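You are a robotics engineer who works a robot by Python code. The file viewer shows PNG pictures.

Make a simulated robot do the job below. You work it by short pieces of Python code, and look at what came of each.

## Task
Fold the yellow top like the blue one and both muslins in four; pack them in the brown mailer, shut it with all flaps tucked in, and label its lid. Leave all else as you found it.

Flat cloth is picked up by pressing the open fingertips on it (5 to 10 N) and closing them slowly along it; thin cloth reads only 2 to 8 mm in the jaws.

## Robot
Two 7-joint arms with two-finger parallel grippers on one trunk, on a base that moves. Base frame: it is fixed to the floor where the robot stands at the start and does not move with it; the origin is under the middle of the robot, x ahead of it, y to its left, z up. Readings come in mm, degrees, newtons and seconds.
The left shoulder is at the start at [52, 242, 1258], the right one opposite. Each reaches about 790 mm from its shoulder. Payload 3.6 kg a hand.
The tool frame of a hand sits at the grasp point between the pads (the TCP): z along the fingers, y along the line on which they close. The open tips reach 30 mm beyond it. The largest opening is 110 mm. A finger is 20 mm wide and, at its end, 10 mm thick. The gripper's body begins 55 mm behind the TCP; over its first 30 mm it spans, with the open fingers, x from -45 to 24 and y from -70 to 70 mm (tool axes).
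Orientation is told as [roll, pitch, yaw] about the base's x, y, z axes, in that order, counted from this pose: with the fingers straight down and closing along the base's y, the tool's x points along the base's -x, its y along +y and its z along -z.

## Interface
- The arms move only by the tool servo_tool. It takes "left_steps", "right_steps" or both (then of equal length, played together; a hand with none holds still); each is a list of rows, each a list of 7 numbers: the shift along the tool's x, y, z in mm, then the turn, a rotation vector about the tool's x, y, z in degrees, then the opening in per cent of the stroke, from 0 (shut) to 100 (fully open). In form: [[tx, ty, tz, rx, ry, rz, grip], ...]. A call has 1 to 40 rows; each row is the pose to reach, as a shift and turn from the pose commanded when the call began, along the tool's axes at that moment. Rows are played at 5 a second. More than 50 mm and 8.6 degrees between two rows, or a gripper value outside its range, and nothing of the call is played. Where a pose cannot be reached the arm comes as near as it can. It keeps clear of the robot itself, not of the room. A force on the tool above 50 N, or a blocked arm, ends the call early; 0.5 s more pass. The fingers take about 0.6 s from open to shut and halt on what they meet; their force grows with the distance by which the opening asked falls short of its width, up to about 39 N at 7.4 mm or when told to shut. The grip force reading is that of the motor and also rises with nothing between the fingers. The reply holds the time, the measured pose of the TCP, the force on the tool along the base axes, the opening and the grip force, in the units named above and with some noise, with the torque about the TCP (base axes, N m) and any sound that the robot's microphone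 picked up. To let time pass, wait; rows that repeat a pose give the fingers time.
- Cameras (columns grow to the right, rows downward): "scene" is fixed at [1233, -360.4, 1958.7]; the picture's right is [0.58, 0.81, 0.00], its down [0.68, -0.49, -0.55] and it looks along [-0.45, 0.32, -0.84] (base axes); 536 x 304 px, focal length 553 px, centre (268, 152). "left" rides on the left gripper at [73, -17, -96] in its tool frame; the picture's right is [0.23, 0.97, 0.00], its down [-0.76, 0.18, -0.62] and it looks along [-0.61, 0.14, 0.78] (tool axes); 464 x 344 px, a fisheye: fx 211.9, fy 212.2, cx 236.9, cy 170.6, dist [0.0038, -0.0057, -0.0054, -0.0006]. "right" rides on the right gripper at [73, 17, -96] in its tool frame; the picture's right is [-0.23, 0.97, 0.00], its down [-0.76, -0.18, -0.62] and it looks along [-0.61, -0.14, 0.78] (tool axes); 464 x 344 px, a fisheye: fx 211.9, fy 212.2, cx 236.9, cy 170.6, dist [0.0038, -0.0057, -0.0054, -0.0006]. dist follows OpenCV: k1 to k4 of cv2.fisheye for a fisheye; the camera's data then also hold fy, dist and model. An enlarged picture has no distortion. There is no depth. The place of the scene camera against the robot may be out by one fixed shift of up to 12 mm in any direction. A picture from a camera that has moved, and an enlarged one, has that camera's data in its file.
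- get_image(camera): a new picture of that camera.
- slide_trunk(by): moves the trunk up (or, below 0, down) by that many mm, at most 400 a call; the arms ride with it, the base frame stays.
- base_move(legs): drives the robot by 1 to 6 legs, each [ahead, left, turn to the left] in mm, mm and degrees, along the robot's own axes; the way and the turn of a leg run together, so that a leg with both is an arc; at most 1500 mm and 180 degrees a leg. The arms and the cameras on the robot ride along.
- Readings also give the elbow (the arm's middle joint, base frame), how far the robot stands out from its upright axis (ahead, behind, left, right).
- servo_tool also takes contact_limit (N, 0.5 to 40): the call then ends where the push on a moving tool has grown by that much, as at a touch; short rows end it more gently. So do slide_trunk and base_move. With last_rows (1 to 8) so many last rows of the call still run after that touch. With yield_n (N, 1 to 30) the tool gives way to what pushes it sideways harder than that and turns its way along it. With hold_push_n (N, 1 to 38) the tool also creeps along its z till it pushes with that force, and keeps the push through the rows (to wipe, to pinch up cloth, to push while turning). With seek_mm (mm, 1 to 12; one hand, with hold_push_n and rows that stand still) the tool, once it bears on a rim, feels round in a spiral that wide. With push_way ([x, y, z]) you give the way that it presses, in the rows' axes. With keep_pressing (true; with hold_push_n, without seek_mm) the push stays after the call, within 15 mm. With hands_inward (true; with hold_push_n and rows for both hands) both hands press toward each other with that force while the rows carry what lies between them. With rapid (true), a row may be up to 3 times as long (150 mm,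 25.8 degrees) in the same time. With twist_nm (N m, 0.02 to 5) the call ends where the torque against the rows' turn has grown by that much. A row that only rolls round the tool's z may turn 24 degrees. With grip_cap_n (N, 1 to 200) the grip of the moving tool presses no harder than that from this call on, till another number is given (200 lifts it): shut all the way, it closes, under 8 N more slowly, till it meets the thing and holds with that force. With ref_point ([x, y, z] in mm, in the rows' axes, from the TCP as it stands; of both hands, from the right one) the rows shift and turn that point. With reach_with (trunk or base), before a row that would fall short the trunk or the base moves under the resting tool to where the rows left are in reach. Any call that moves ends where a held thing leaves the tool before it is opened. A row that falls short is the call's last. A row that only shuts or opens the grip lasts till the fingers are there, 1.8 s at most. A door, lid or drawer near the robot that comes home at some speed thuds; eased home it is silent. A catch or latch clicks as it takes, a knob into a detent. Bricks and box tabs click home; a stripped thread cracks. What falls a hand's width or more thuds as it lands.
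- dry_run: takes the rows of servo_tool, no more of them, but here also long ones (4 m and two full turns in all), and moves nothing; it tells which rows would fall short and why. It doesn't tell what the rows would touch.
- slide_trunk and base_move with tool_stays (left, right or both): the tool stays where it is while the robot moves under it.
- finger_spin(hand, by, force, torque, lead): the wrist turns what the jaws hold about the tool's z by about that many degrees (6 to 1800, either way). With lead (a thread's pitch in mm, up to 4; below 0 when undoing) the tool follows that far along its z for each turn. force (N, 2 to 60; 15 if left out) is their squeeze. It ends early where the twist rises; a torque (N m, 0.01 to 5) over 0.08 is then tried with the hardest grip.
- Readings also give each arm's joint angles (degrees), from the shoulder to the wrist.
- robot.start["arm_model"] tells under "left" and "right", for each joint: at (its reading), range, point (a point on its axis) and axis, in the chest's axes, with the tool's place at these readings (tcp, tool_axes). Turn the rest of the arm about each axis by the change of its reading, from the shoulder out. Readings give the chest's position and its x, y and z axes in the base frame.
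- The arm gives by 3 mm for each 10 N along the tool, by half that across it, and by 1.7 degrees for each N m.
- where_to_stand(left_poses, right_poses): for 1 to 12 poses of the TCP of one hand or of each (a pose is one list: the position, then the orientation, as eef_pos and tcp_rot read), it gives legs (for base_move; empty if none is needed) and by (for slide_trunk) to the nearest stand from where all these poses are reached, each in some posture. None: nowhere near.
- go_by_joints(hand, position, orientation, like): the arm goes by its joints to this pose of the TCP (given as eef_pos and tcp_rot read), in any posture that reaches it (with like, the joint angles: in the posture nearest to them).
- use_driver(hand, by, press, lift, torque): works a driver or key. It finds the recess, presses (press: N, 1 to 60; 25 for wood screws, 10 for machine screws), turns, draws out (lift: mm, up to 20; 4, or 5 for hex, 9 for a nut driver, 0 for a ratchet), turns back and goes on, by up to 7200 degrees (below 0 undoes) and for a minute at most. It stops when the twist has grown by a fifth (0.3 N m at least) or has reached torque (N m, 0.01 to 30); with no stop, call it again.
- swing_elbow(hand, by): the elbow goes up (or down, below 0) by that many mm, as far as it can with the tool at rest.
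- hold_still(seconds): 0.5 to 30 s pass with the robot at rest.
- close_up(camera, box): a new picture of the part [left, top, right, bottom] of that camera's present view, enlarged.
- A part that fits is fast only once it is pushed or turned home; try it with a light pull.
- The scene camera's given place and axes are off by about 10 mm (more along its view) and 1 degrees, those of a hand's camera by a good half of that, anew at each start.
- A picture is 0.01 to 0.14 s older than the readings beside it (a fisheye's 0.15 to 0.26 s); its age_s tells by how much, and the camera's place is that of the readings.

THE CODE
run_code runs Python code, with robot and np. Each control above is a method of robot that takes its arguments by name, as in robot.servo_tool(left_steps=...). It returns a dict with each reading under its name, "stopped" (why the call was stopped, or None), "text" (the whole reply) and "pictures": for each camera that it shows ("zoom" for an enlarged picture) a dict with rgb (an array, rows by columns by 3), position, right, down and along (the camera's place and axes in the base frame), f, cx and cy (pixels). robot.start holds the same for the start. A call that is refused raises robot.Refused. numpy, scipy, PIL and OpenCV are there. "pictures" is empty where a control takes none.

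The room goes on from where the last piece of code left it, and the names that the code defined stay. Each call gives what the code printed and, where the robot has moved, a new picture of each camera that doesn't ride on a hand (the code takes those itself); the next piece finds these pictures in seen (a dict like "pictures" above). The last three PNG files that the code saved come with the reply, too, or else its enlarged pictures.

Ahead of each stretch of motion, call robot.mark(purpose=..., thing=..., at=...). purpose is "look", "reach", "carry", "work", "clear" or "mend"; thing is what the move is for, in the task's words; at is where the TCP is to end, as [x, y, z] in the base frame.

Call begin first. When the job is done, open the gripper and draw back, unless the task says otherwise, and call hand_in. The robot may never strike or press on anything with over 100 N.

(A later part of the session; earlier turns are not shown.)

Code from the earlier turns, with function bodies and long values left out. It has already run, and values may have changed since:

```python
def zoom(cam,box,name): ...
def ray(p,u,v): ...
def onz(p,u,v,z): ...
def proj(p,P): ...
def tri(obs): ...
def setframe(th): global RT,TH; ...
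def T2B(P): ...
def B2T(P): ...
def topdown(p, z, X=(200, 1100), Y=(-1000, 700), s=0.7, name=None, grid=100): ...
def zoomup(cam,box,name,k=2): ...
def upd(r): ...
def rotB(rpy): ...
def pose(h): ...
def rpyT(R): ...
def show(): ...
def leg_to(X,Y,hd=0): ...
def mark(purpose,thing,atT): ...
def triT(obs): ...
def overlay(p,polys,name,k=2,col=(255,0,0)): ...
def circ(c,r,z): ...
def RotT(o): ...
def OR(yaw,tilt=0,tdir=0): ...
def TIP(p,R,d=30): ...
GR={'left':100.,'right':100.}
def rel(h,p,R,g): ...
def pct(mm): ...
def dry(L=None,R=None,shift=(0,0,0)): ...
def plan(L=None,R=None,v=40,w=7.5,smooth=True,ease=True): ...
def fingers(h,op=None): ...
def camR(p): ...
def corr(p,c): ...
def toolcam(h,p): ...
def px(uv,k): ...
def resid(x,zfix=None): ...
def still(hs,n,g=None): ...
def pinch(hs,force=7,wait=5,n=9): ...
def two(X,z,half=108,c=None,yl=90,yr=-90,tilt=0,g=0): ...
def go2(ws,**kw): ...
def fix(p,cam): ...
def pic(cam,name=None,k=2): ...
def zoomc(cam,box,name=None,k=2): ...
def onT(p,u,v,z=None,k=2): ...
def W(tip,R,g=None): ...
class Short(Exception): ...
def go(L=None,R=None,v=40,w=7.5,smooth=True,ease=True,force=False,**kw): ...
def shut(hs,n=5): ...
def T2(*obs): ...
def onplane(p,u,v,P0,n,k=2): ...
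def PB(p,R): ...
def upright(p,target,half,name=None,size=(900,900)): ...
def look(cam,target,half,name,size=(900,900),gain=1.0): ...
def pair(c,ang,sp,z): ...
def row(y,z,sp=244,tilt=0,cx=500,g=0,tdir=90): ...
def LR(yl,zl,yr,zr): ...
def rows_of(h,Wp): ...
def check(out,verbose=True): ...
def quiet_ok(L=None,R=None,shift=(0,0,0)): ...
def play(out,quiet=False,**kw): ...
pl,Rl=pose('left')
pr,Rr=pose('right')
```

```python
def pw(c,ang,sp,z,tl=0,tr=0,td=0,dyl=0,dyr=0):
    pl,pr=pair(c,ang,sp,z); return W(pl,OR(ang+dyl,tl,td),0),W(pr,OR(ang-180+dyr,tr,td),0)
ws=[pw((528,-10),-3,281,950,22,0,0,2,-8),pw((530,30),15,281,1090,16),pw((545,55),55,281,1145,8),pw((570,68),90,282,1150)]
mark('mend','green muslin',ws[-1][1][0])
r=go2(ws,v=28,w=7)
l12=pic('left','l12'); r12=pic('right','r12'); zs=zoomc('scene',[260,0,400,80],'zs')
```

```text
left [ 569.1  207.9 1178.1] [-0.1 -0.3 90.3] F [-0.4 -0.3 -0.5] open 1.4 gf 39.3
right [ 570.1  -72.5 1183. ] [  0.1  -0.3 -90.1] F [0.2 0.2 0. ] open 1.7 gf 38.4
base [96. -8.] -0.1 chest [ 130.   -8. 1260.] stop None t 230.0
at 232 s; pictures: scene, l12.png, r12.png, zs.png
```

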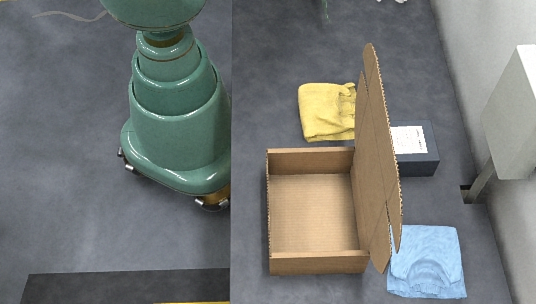

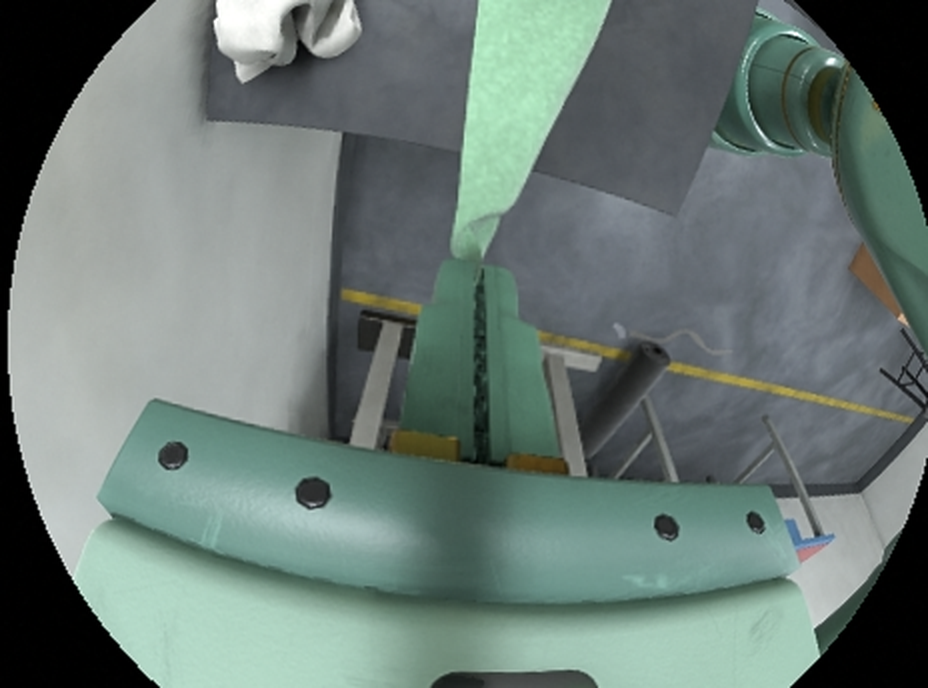

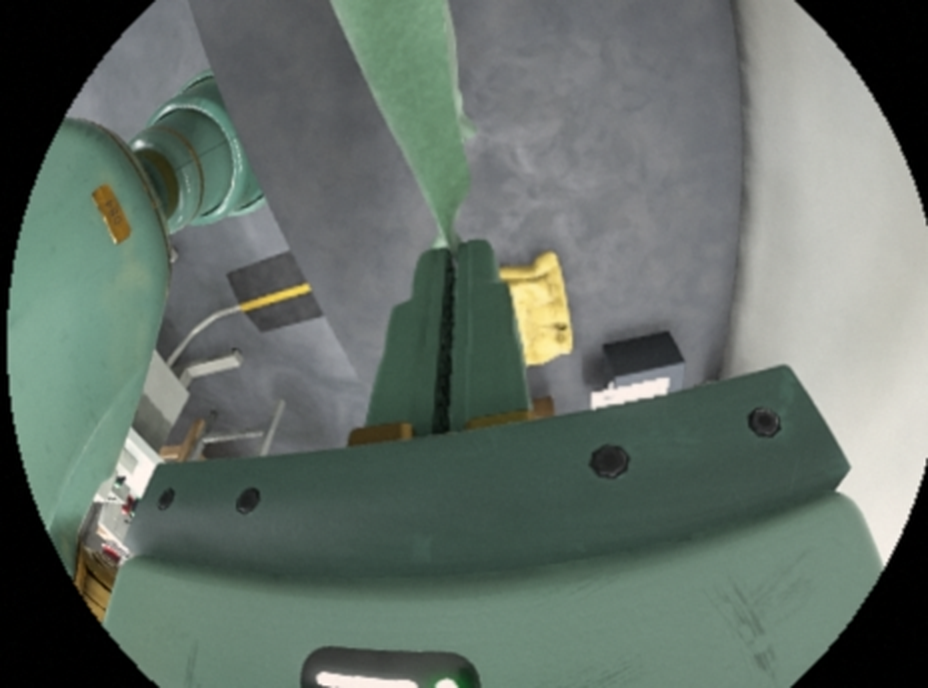

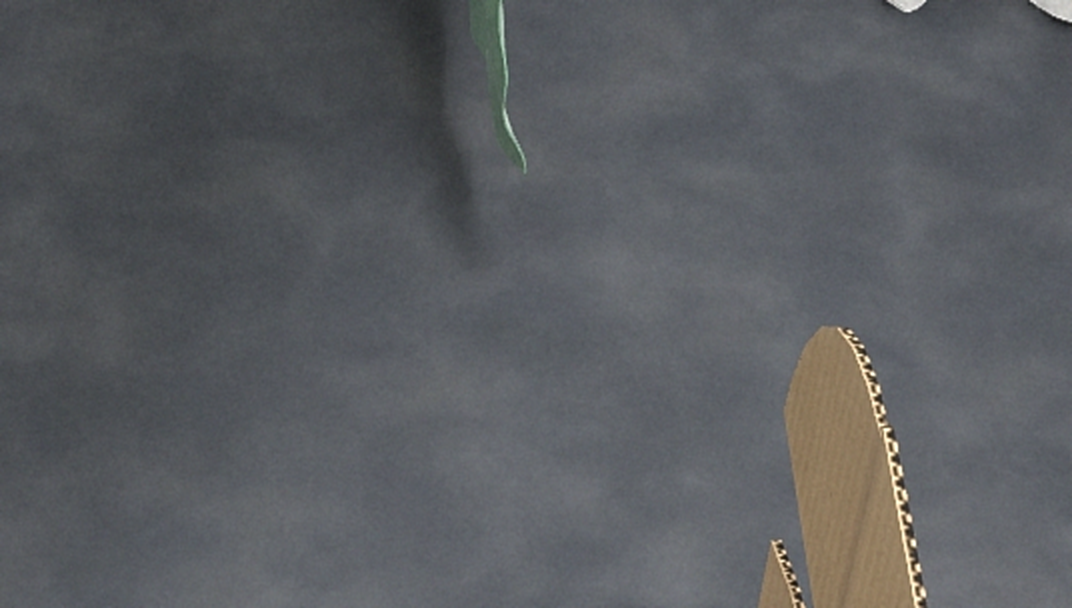

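```python
cy=68
def sb(X,z,sp=285,tilt=0,td=0,g=0,c=None):
    c=cy if c is None else c
    return W([X,c+sp/2,z-2.5],OR(90,tilt,td),g),W([X,c-sp/2,z+2.5],OR(-90,tilt,td),g)
ws=[sb(605,1130),sb(600,1100),sb(560,1065),sb(470,990),sb(385,912)]
mark('work','green muslin',ws[-1][1][0])
r=go2(ws,v=[20,16,18,22,20])
l12=pic('left','l12'); r12=pic('right'); zs=zoomc('scene',[260,0,400,80])
topdown(l12,801,X=(340,640),Y=(-130,260),s=2.5,name='td_l',grid=50);topdown(r12,804,X=(340,640),Y=(-130,260),s=2.5,name='td_r',grid=50);
```

```text
left [384.2 209.3 940.1] [ 0.   0.1 90.2] F [-0.  -0.5  0.3] open 1.4 gf 39.1
right [384.3 -73.7 944.8] [  0.    0.4 -89.8] F [ 0.1 -0.1  0.2] open 1.7 gf 39.2
base [96. -8.] -0.1 chest [ 130.   -8. 1260.] stop None t 236.9
at 237 s; pictures: scene, l12.png, td_l.png, td_r.png
```

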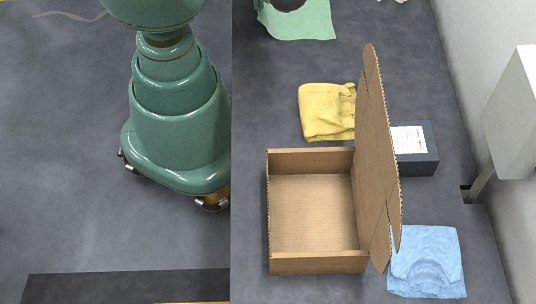

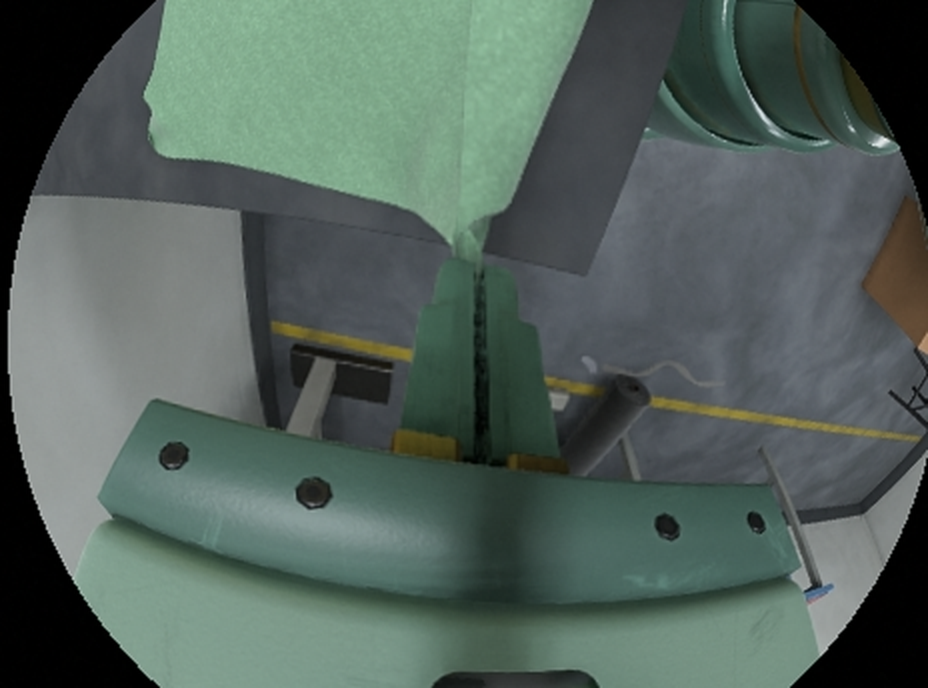

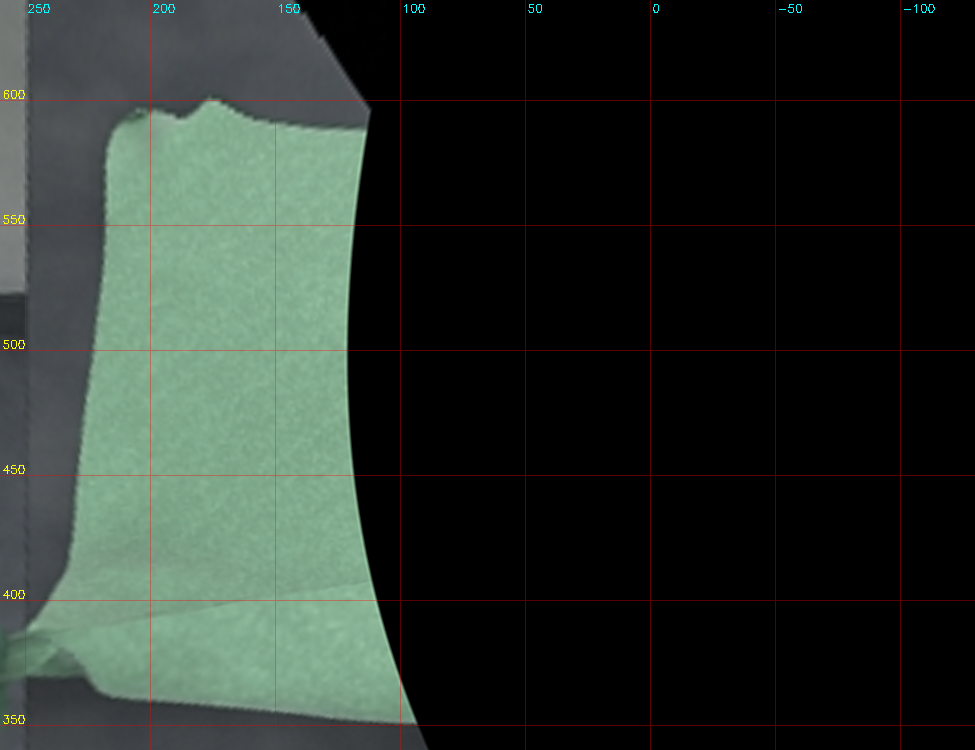

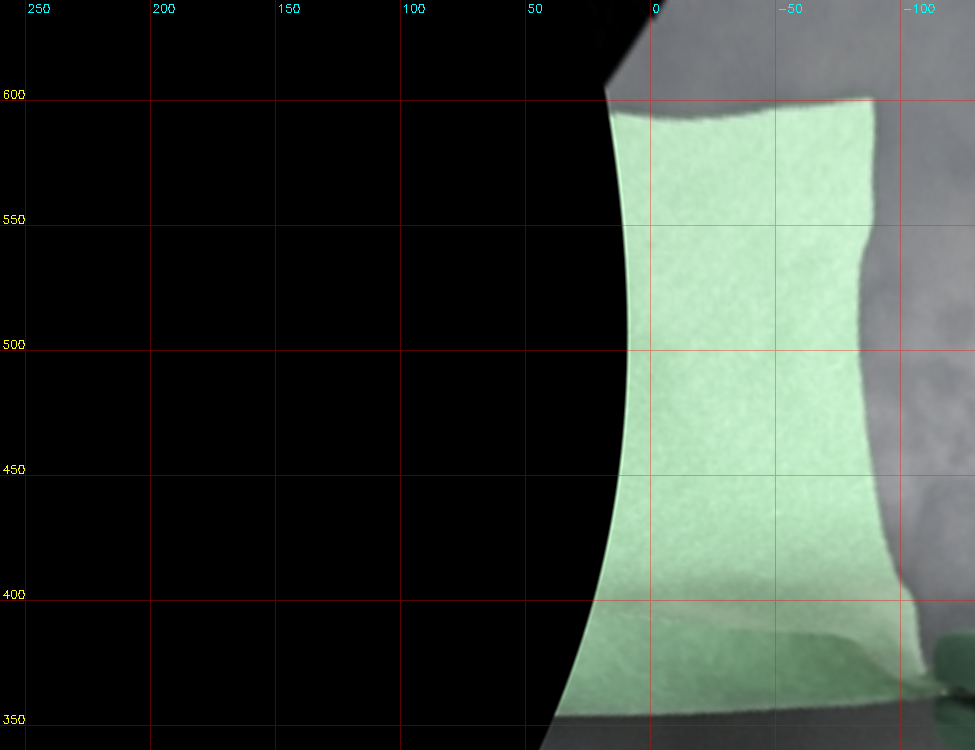

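```python
cy=65
ws=[sb(440,915,284,8,180),sb(510,885,284,18,180),sb(555,845,284,24,180),sb(570,815,284,26,180)]
mark('work','green muslin',ws[-1][1][0])
r=go2(ws,v=[18,18,16,12],w=5)
l12=pic('left','l12'); r12=pic('right','r12')
```

```text
left [583.5 206.  838.5] [25.8  0.2 89.7] F [ 0.  -0.7 -0.1] open 1.4 gf 38.7
right [583.5 -77.7 844.8] [-26.   -0.3 -90.2] F [ 0.7 -0.3  0.6] open 1.7 gf 38.6
base [96. -8.] -0.1 chest [ 130.   -8. 1260.] stop None t 241.0
at 241 s; pictures: scene, l12.png, r12.png
```

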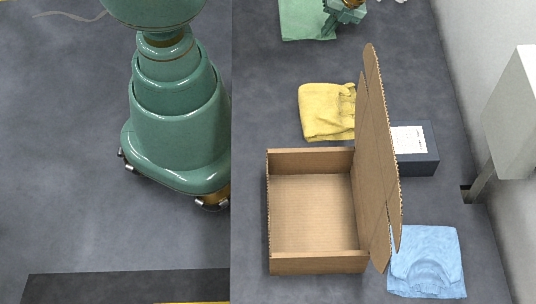

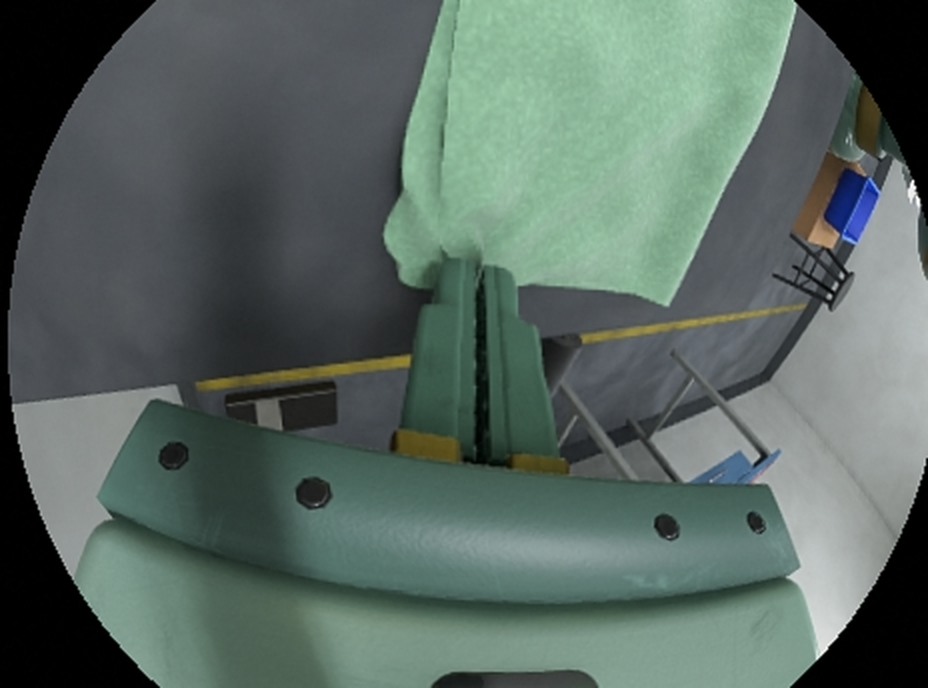

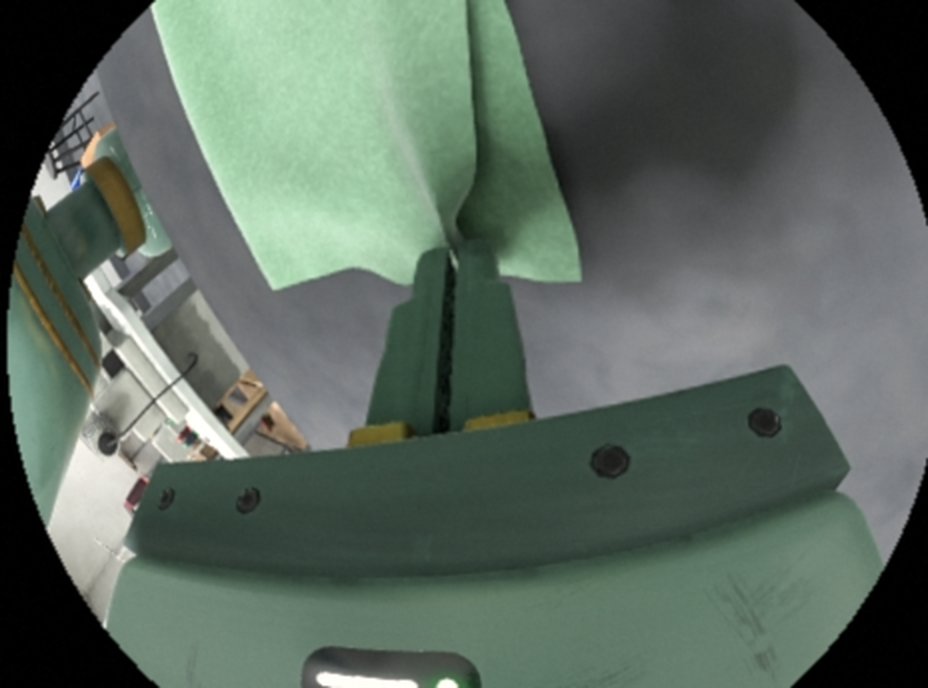

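```python
topdown(l12,804,X=(400,640),Y=(60,260),s=3.5,name='td_l',grid=50);topdown(r12,807,X=(400,640),Y=(-130,70),s=3.5,name='td_r',grid=50);
```

```text
at 241 s; pictures: td_l.png, td_r.png
```

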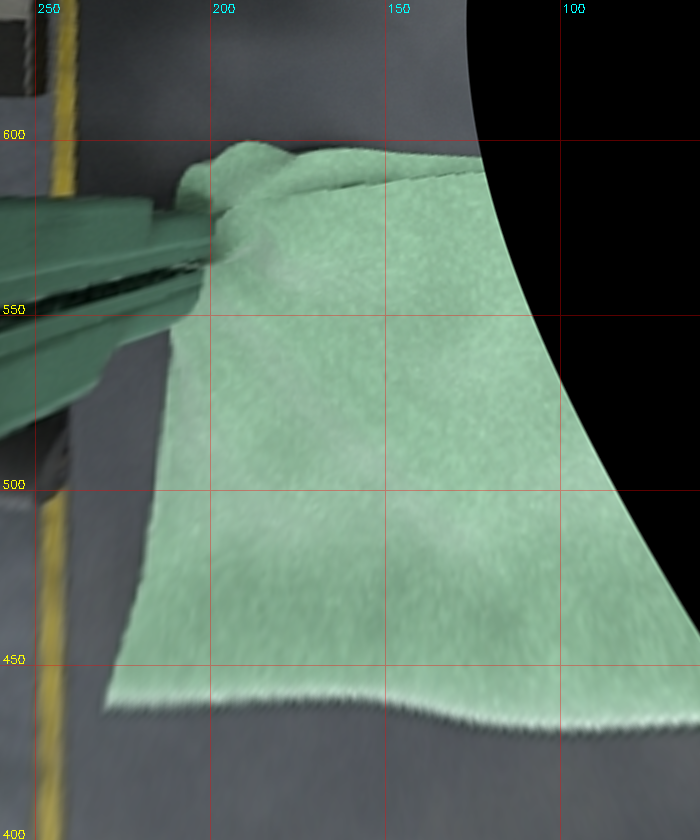

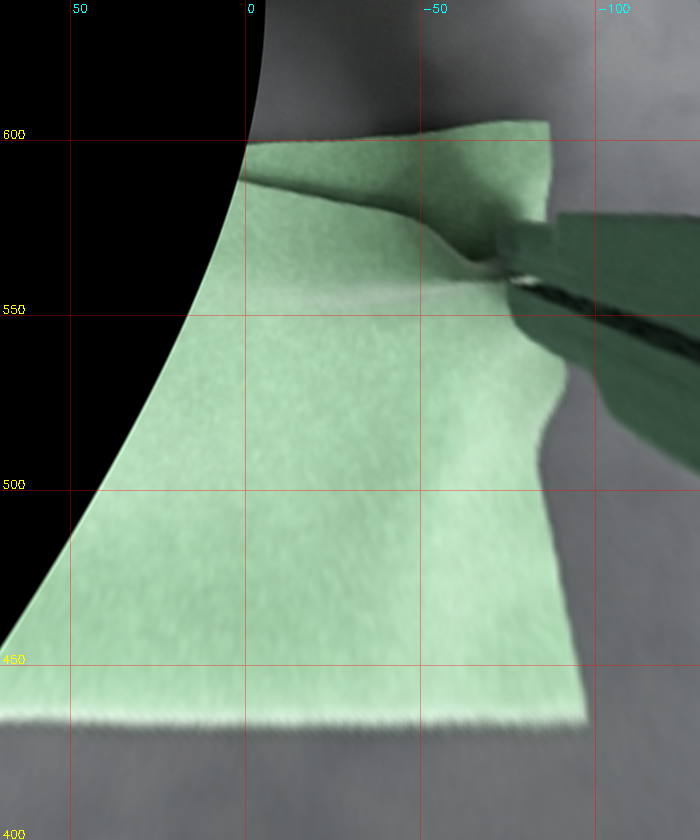

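```python
r=go([W([575,207,809],OR(90,26,180),0),W([577,207,810],OR(90,26,180),pct(22))],[W([580,-78,814],OR(-90,26,180),0),W([582,-78,815],OR(-90,26,180),pct(22))],v=[6,2],ease=False,smooth=False)
for sh in (0,30,50,70):
  for t in (10,22):
    Lw=[W([590,200,870],OR(100,10,180),pct(26)),W([590,0,870],OR(170,t,0),pct(26)),W([592,-75,802],OR(180,t,0),pct(26)),W([592,65,930],OR(180,t,0),0),W([592,205,815],OR(180,5,0),0)]
    Rw=[W([570,-120,875],OR(-80,10,180),pct(26)),W([450,-130,870],OR(-10),pct(26)),W([447,-80,803],OR(0),pct(26)),W([447,65,930],OR(0,10,90),0),W([447,205,818],OR(0,20,90),0)]
    print(sh,t,quiet_ok(Lw,Rw,(0,sh,0)))
```

```text
DRY: right hand would fall short: row 2, 3 (row 2: the arm is stretched; short by 4.0 mm and 0.0 degrees; the last pose is in reach with the trunk moved by -100.0 mm; with reach_with the robot looks for a place from which the rows are in reach) (of 3 rows)
Traceback (most recent call last):
  File "code99", line 2, in <module>
    r=go([W([575,207,809],OR(90,26,180),0),W([577,207,810],OR(90,26,180),pct(22))],[W([580,-78,814],OR(-90,26,180),0),W([582,-78,815],OR(-90,26,180),pct(22))],v=[6,2],ease=False,smooth=False)
  File "code31", line 12, in go
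    if not force and not check(out): raise Short()
                                     ^^^^^^^^^^^^^
Short
at 241 s; pictures: scene
```

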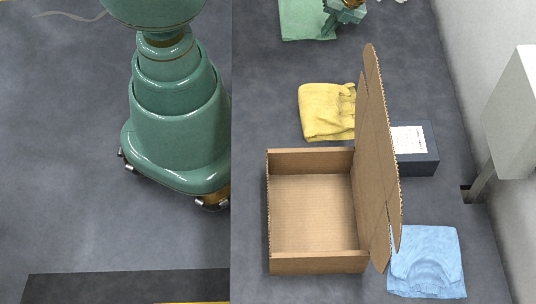

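```python
r=go([W([575,207,809],OR(90,20,180),0),W([577,207,810],OR(90,20,180),pct(22))],[W([580,-78,814],OR(-90,18,180),0),W([582,-78,815],OR(-90,18,180),pct(22))],v=[6,2],ease=False,smooth=False)
for sh in (0,30,50,70):
  for t in (10,22):
    Lw=[W([590,200,870],OR(100,10,180),pct(26)),W([590,0,870],OR(170,t,0),pct(26)),W([592,-75,802],OR(180,t,0),pct(26)),W([592,65,930],OR(180,t,0),0),W([592,205,815],OR(180,5,0),0)]
    Rw=[W([570,-120,875],OR(-80,10,180),pct(26)),W([450,-130,870],OR(-10),pct(26)),W([447,-80,803],OR(0),pct(26)),W([447,65,930],OR(0,10,90),0),W([447,205,818],OR(0,20,90),0)]
    print(sh,t,quiet_ok(Lw,Rw,(0,sh,0)))
```

```text
left [587.5 207.2 838. ] [20.3 -0.1 90. ] F [-0.  -0.5 -0.3] open 22.1 gf 0.0
right [591.4 -77.7 843.1] [-17.8  -0.  -89.7] F [ 0.1 -0.4  0.5] open 21.6 gf 0.0
base [96. -8.] -0.1 chest [ 130.   -8. 1260.] stop None t 242.2
0 10 ok
0 22 left hand would fall short: (row 17: the arm would meet the other arm; short by 25.0 mm and 3.0 degrees | right hand would fall short: (row 16: the arm would meet the other arm; short by 15.0 mm and 1.0 degrees of 28
30 10 ok
30 22 left hand would fall short: (row 17: the arm would meet the other arm; short by 13.0 mm and 1.0 degrees | right hand would fall short: (row 17: the arm would meet the other arm; short by 11.0 mm and 1.0 degrees of 29
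50 10 ok
50 22 left hand would fall short: (row 17: the arm would meet the other arm; short by 19.0 mm and 1.0 degrees | right hand would fall short: (row 17: the arm would meet the other arm; short by 10.0 mm and 1.0 degrees of 29
70 10 left hand would fall short: (row 18: joint 2 at its end (1 is at the shoulder); short by 11.0 mm and 2.0 degrees of 29
70 22 left hand would fall short: (row 18: the arm would meet the other arm; short by 13.0 mm and 1.0 degrees | right hand would fall short: (row 18: the arm would meet the other arm; short by 11.0 mm and 1.0 degrees of 30
at 242 s; pictures: scene
```

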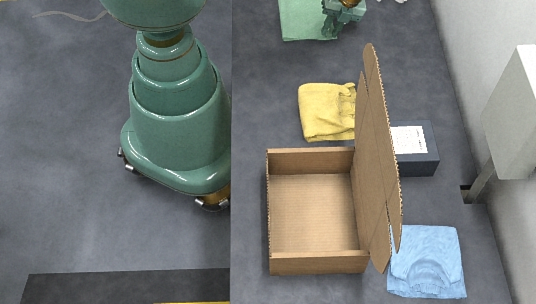

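```python
mark('reach','green muslin',[447,-80,880])
Lw=[W([590,205,860],OR(95,12,180),pct(26)),W([592,60,885],OR(150),pct(26)),W([592,-72,850],OR(180,3,0),pct(26))]
Rw=[W([592,-90,865],OR(-85,12,180),pct(26)),W([480,-140,885],OR(-30),pct(26)),W([447,-80,853],OR(0),pct(26))]
r=go(Lw,Rw,v=[22,35,30])
l12=pic('left','l12'); r12=pic('right')
topdown(l12,802,X=(400,640),Y=(-130,260),s=2.8,name='td_l',grid=50);topdown(r12,806,X=(400,640),Y=(-130,260),s=2.8,name='td_r',grid=50);
```

```text
left [590.3 -72.5 880. ] [ -0.2   3.  179.9] F [-0.3 -0.4  0.5] open 24.9 gf 0.0
right [446.7 -79.4 883.2] [-0.1  0.3 -0.3] F [-0.1 -0.3  0.2] open 24.6 gf 0.0
base [96. -8.] -0.1 chest [ 130.   -8. 1260.] stop None t 245.9
at 246 s; pictures: scene, l12.png, td_l.png, td_r.png
```

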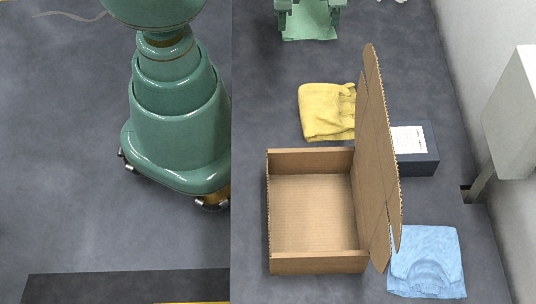

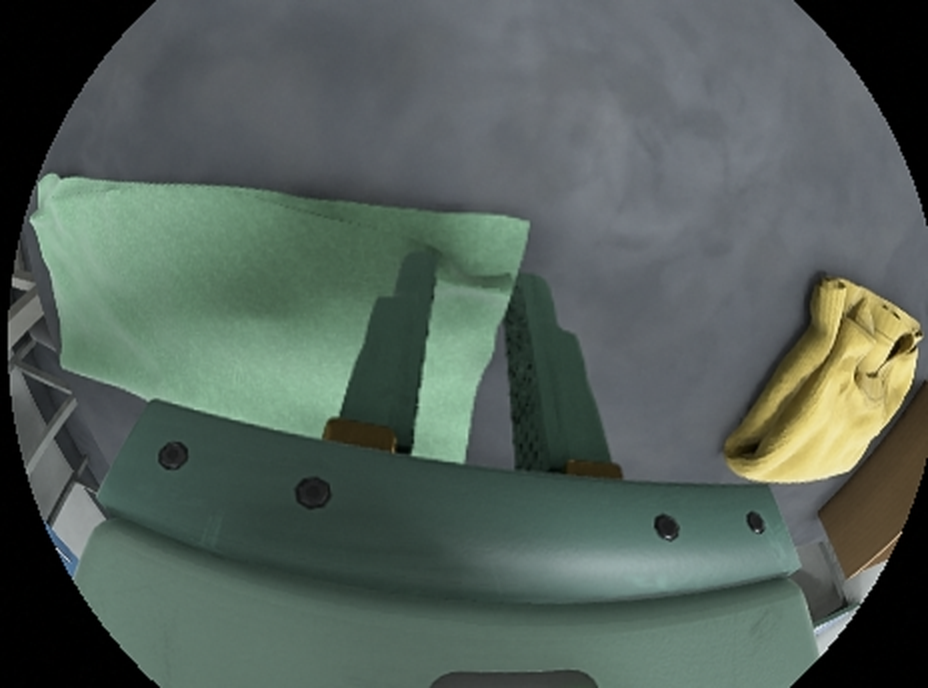

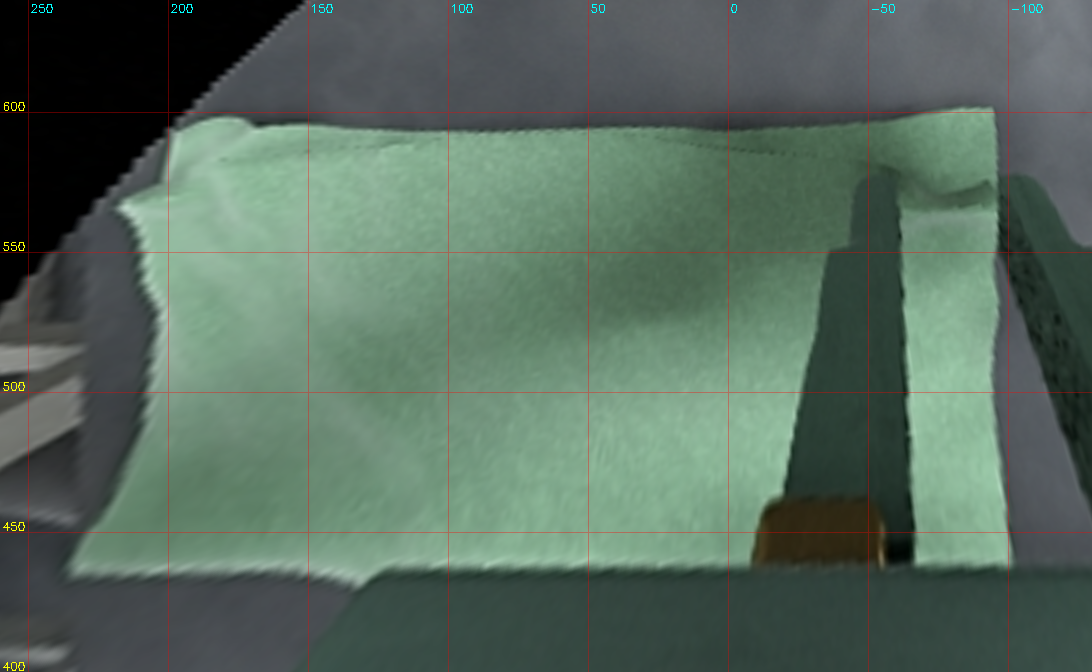

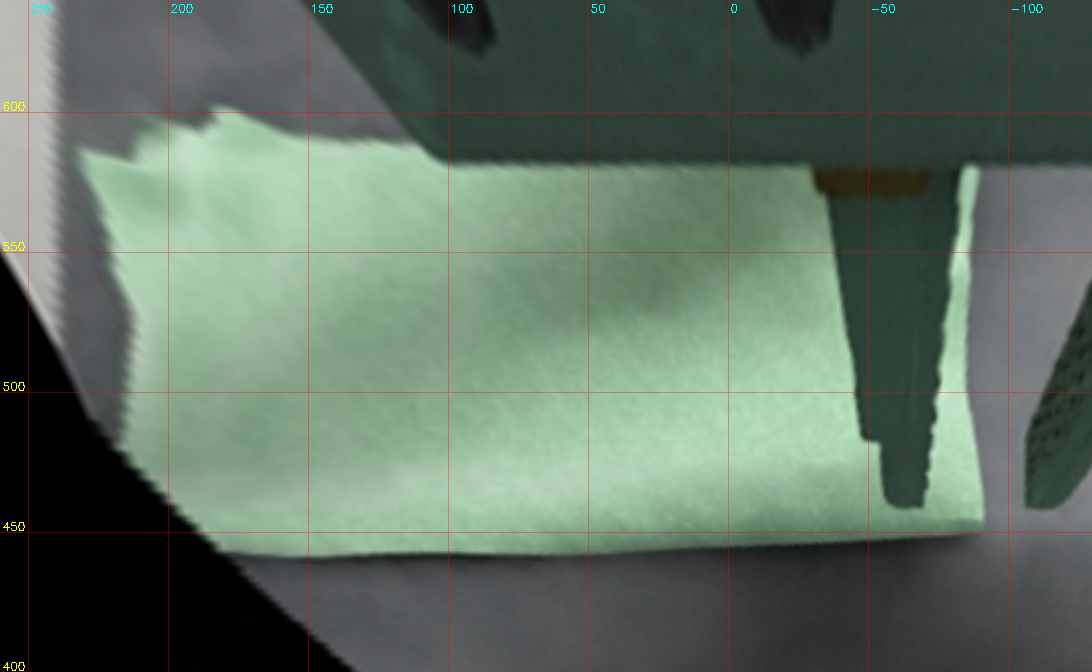

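```python
v1=look('left',[578,-75,805],45,'v1'); v3=look('scene',[570,-60,805],60,'v3')
```

```text
at 246 s; pictures: v1.png, v3.png
```

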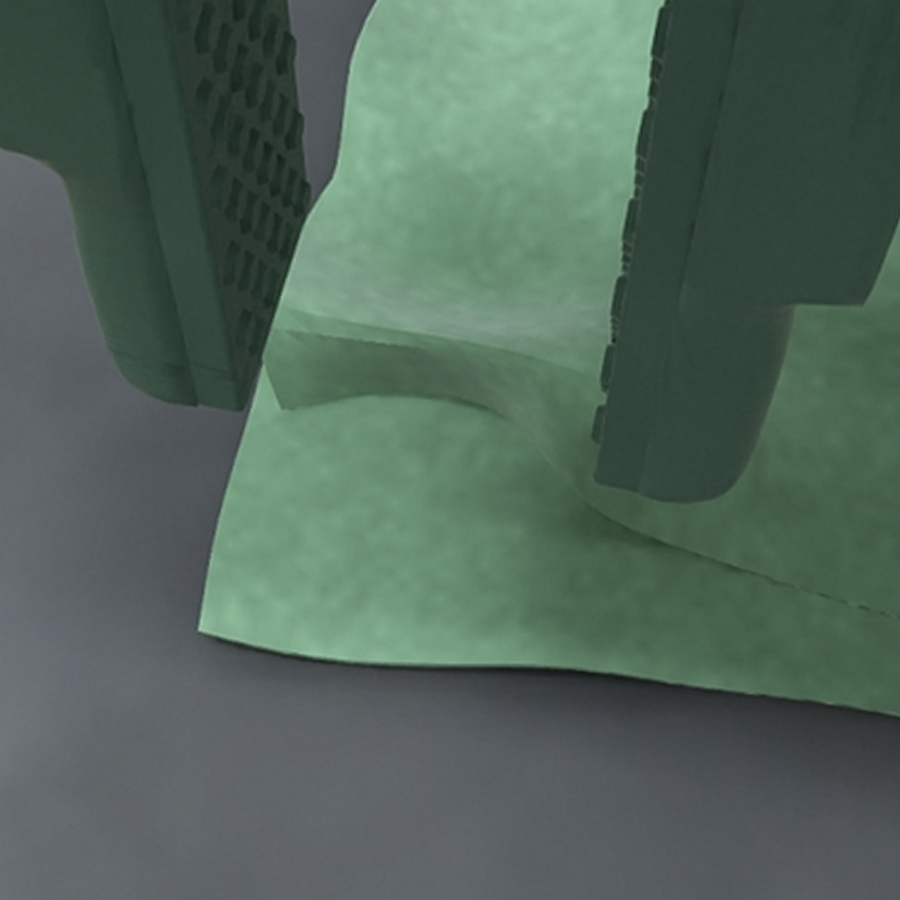

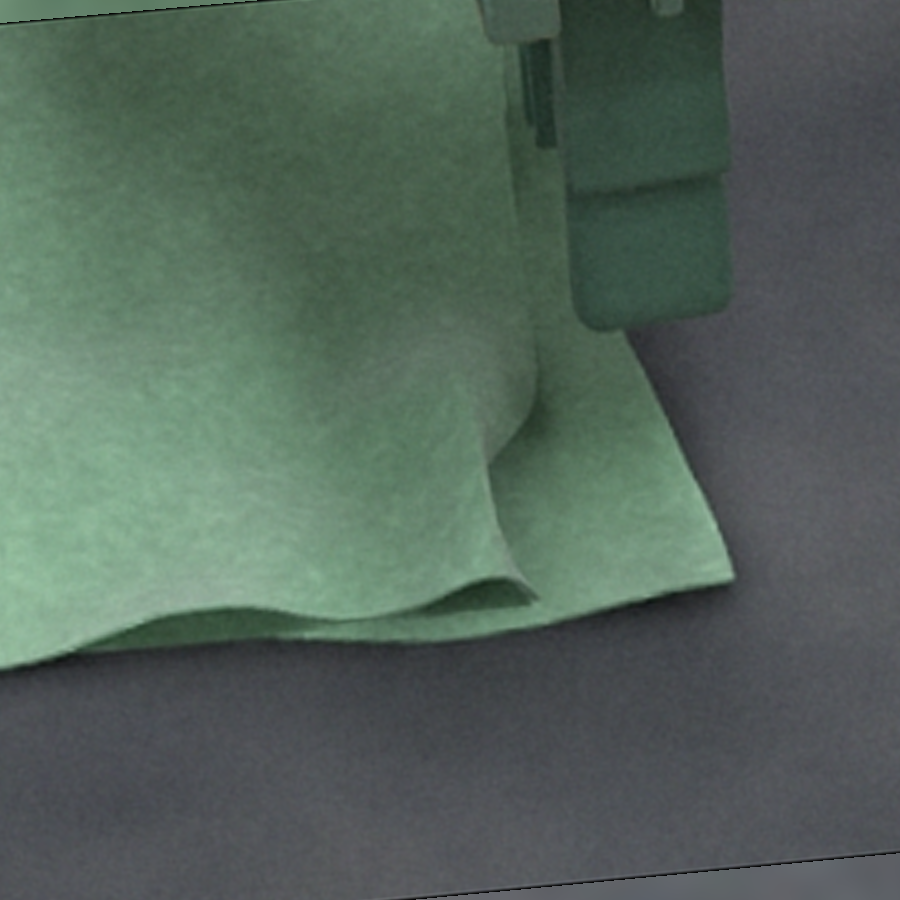

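```python
r=go([([568,-79,836],OR(180),pct(26))],[W([467,-74,812],OR(0,8,0),pct(26))],v=20)
r=pinch(['left','right'],force=6,wait=6,n=6)
pl,Rl=pose('left'); pr,Rr=pose('right')
r=go([(pl+[0,0,2],Rl,0),(pl+[0,6,28],Rl,0)],[(pr+[0,0,2],Rr,0),(pr+[0,6,28],Rr,0)],v=[1,10],ease=False,smooth=False)
v3=look('scene',[520,-60,820],110,'v3'); l12=pic('left','l12'); r12=pic('right','r12')
```

```text
left [567.9 -78.8 836.5] [ 0.000e+00  1.000e-01 -1.799e+02] F [ 0.3 -0.2  0.2] open 24.9 gf 0.0
right [463.1 -73.6 842.1] [ 0.1 -8.   0.1] F [-0.2 -0.1  0.5] open 24.6 gf 0.0
base [96. -8.] -0.1 chest [ 130.   -8. 1260.] stop None t 247.1
left [567.6 -79.3 829.6] [  0.4  -0.3 179.9] F [-0.  -0.5  5.8] open 0.0 gf 31.0
right [464.4 -73.8 834.4] [ 0.1 -8.1 -0. ] F [ 0.2 -0.1  6.7] open 2.0 gf 39.5
base [96. -8.] -0.1 chest [ 129.   -8. 1260.] stop None t 255.7
left [567.6 -72.3 854.4] [  0.3  -0.2 179.9] F [-0.1 -0.4 -0.3] open 0.0 gf 30.1
right [464.2 -67.7 860.4] [-0.  -8.   0.1] F [-0.  -0.1 -0.2] open 2.0 gf 39.0
base [96. -8.] -0.1 chest [ 130.   -8. 1260.] stop None t 257.2
at 257 s; pictures: scene, v3.png, l12.png, r12.png
```

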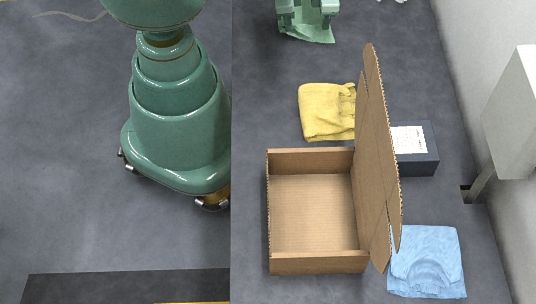

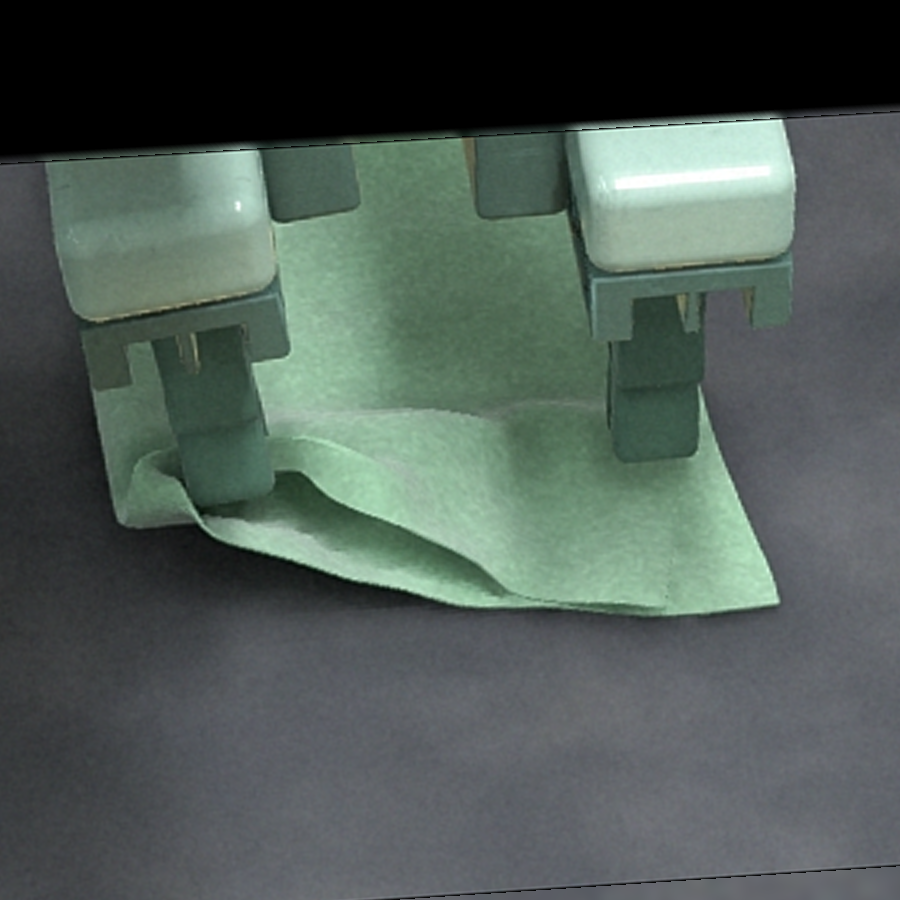

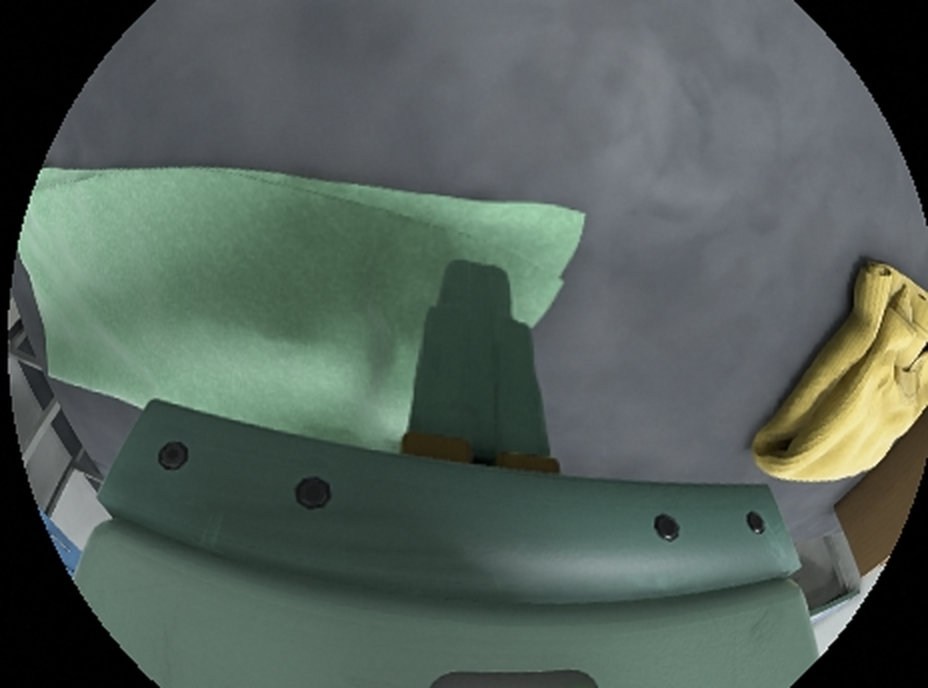

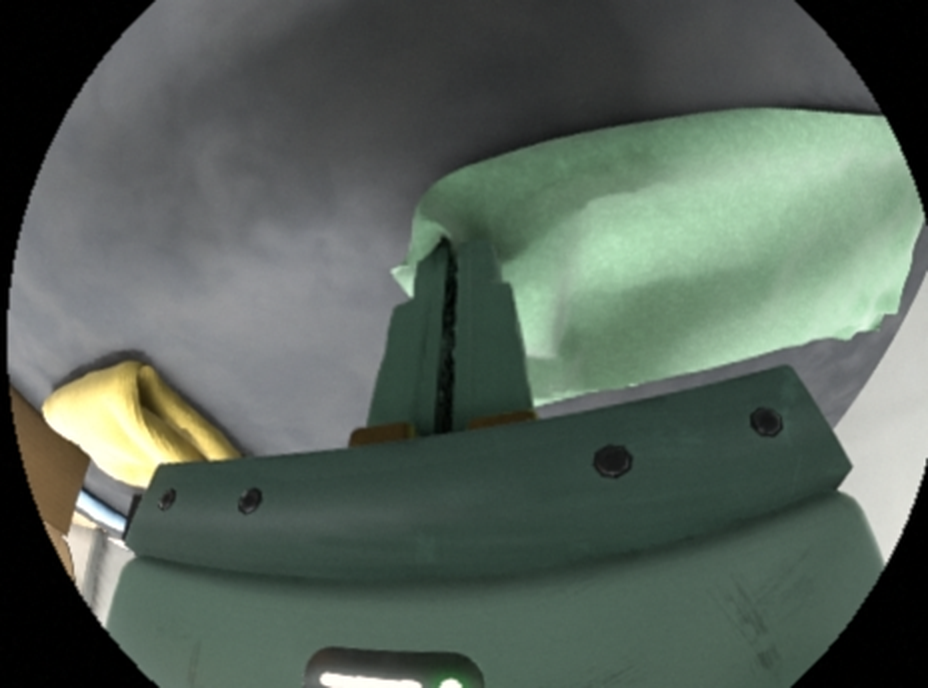

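```python
show()
p=pic('scene','s.png')
pl=pic('left','l.png')
pr=pic('right','r.png')
```

```text
left [567.6 -72.3 854.4] [  0.3  -0.2 179.9] F [-0.1 -0.4 -0.3] open 0.0 gf 30.1
right [464.2 -67.7 860.4] [-0.  -8.   0.1] F [-0.  -0.1 -0.2] open 2.0 gf 39.0
base [96. -8.] -0.1 chest [ 130.   -8. 1260.] stop None t 257.2
at 257 s; pictures: s.png.png, l.png.png, r.png.png
```

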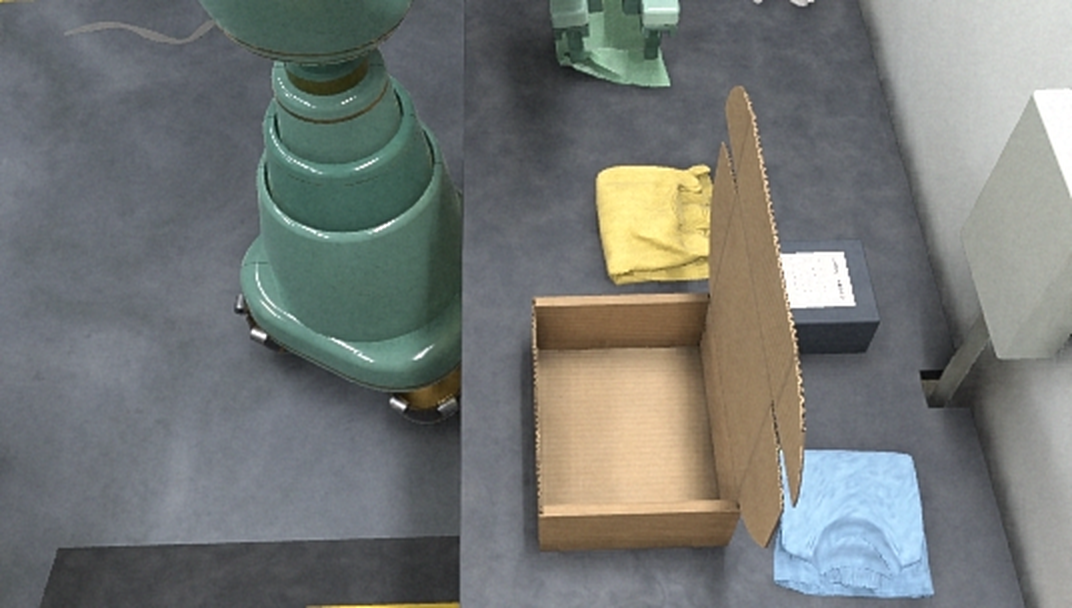

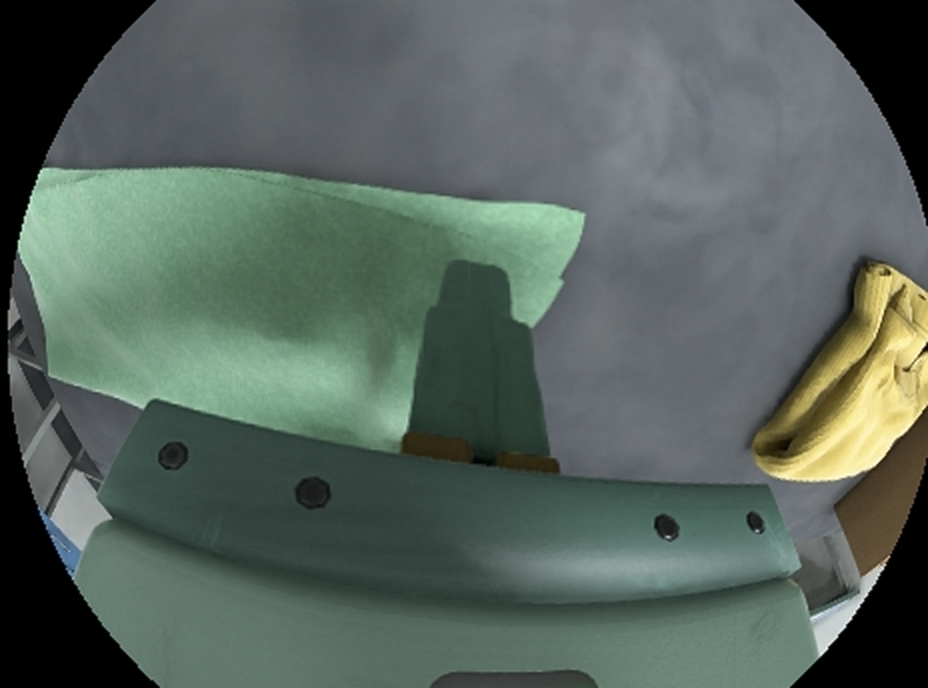

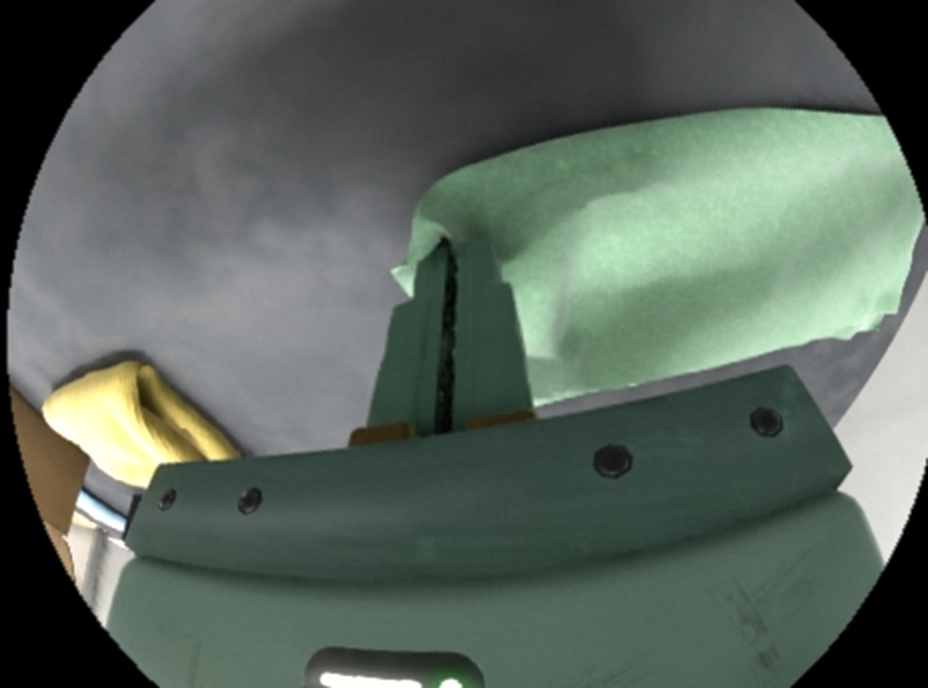

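```python
q=look('left',(570,-70,803),70,'a',gain=1.2)
im=topdown(q,803,X=(500,640),Y=(-140,0),s=6,name='b',grid=20)
q2=look('scene',(530,-60,803),110,'c')
```

```text
at 257 s; pictures: a.png, b.png, c.png
```

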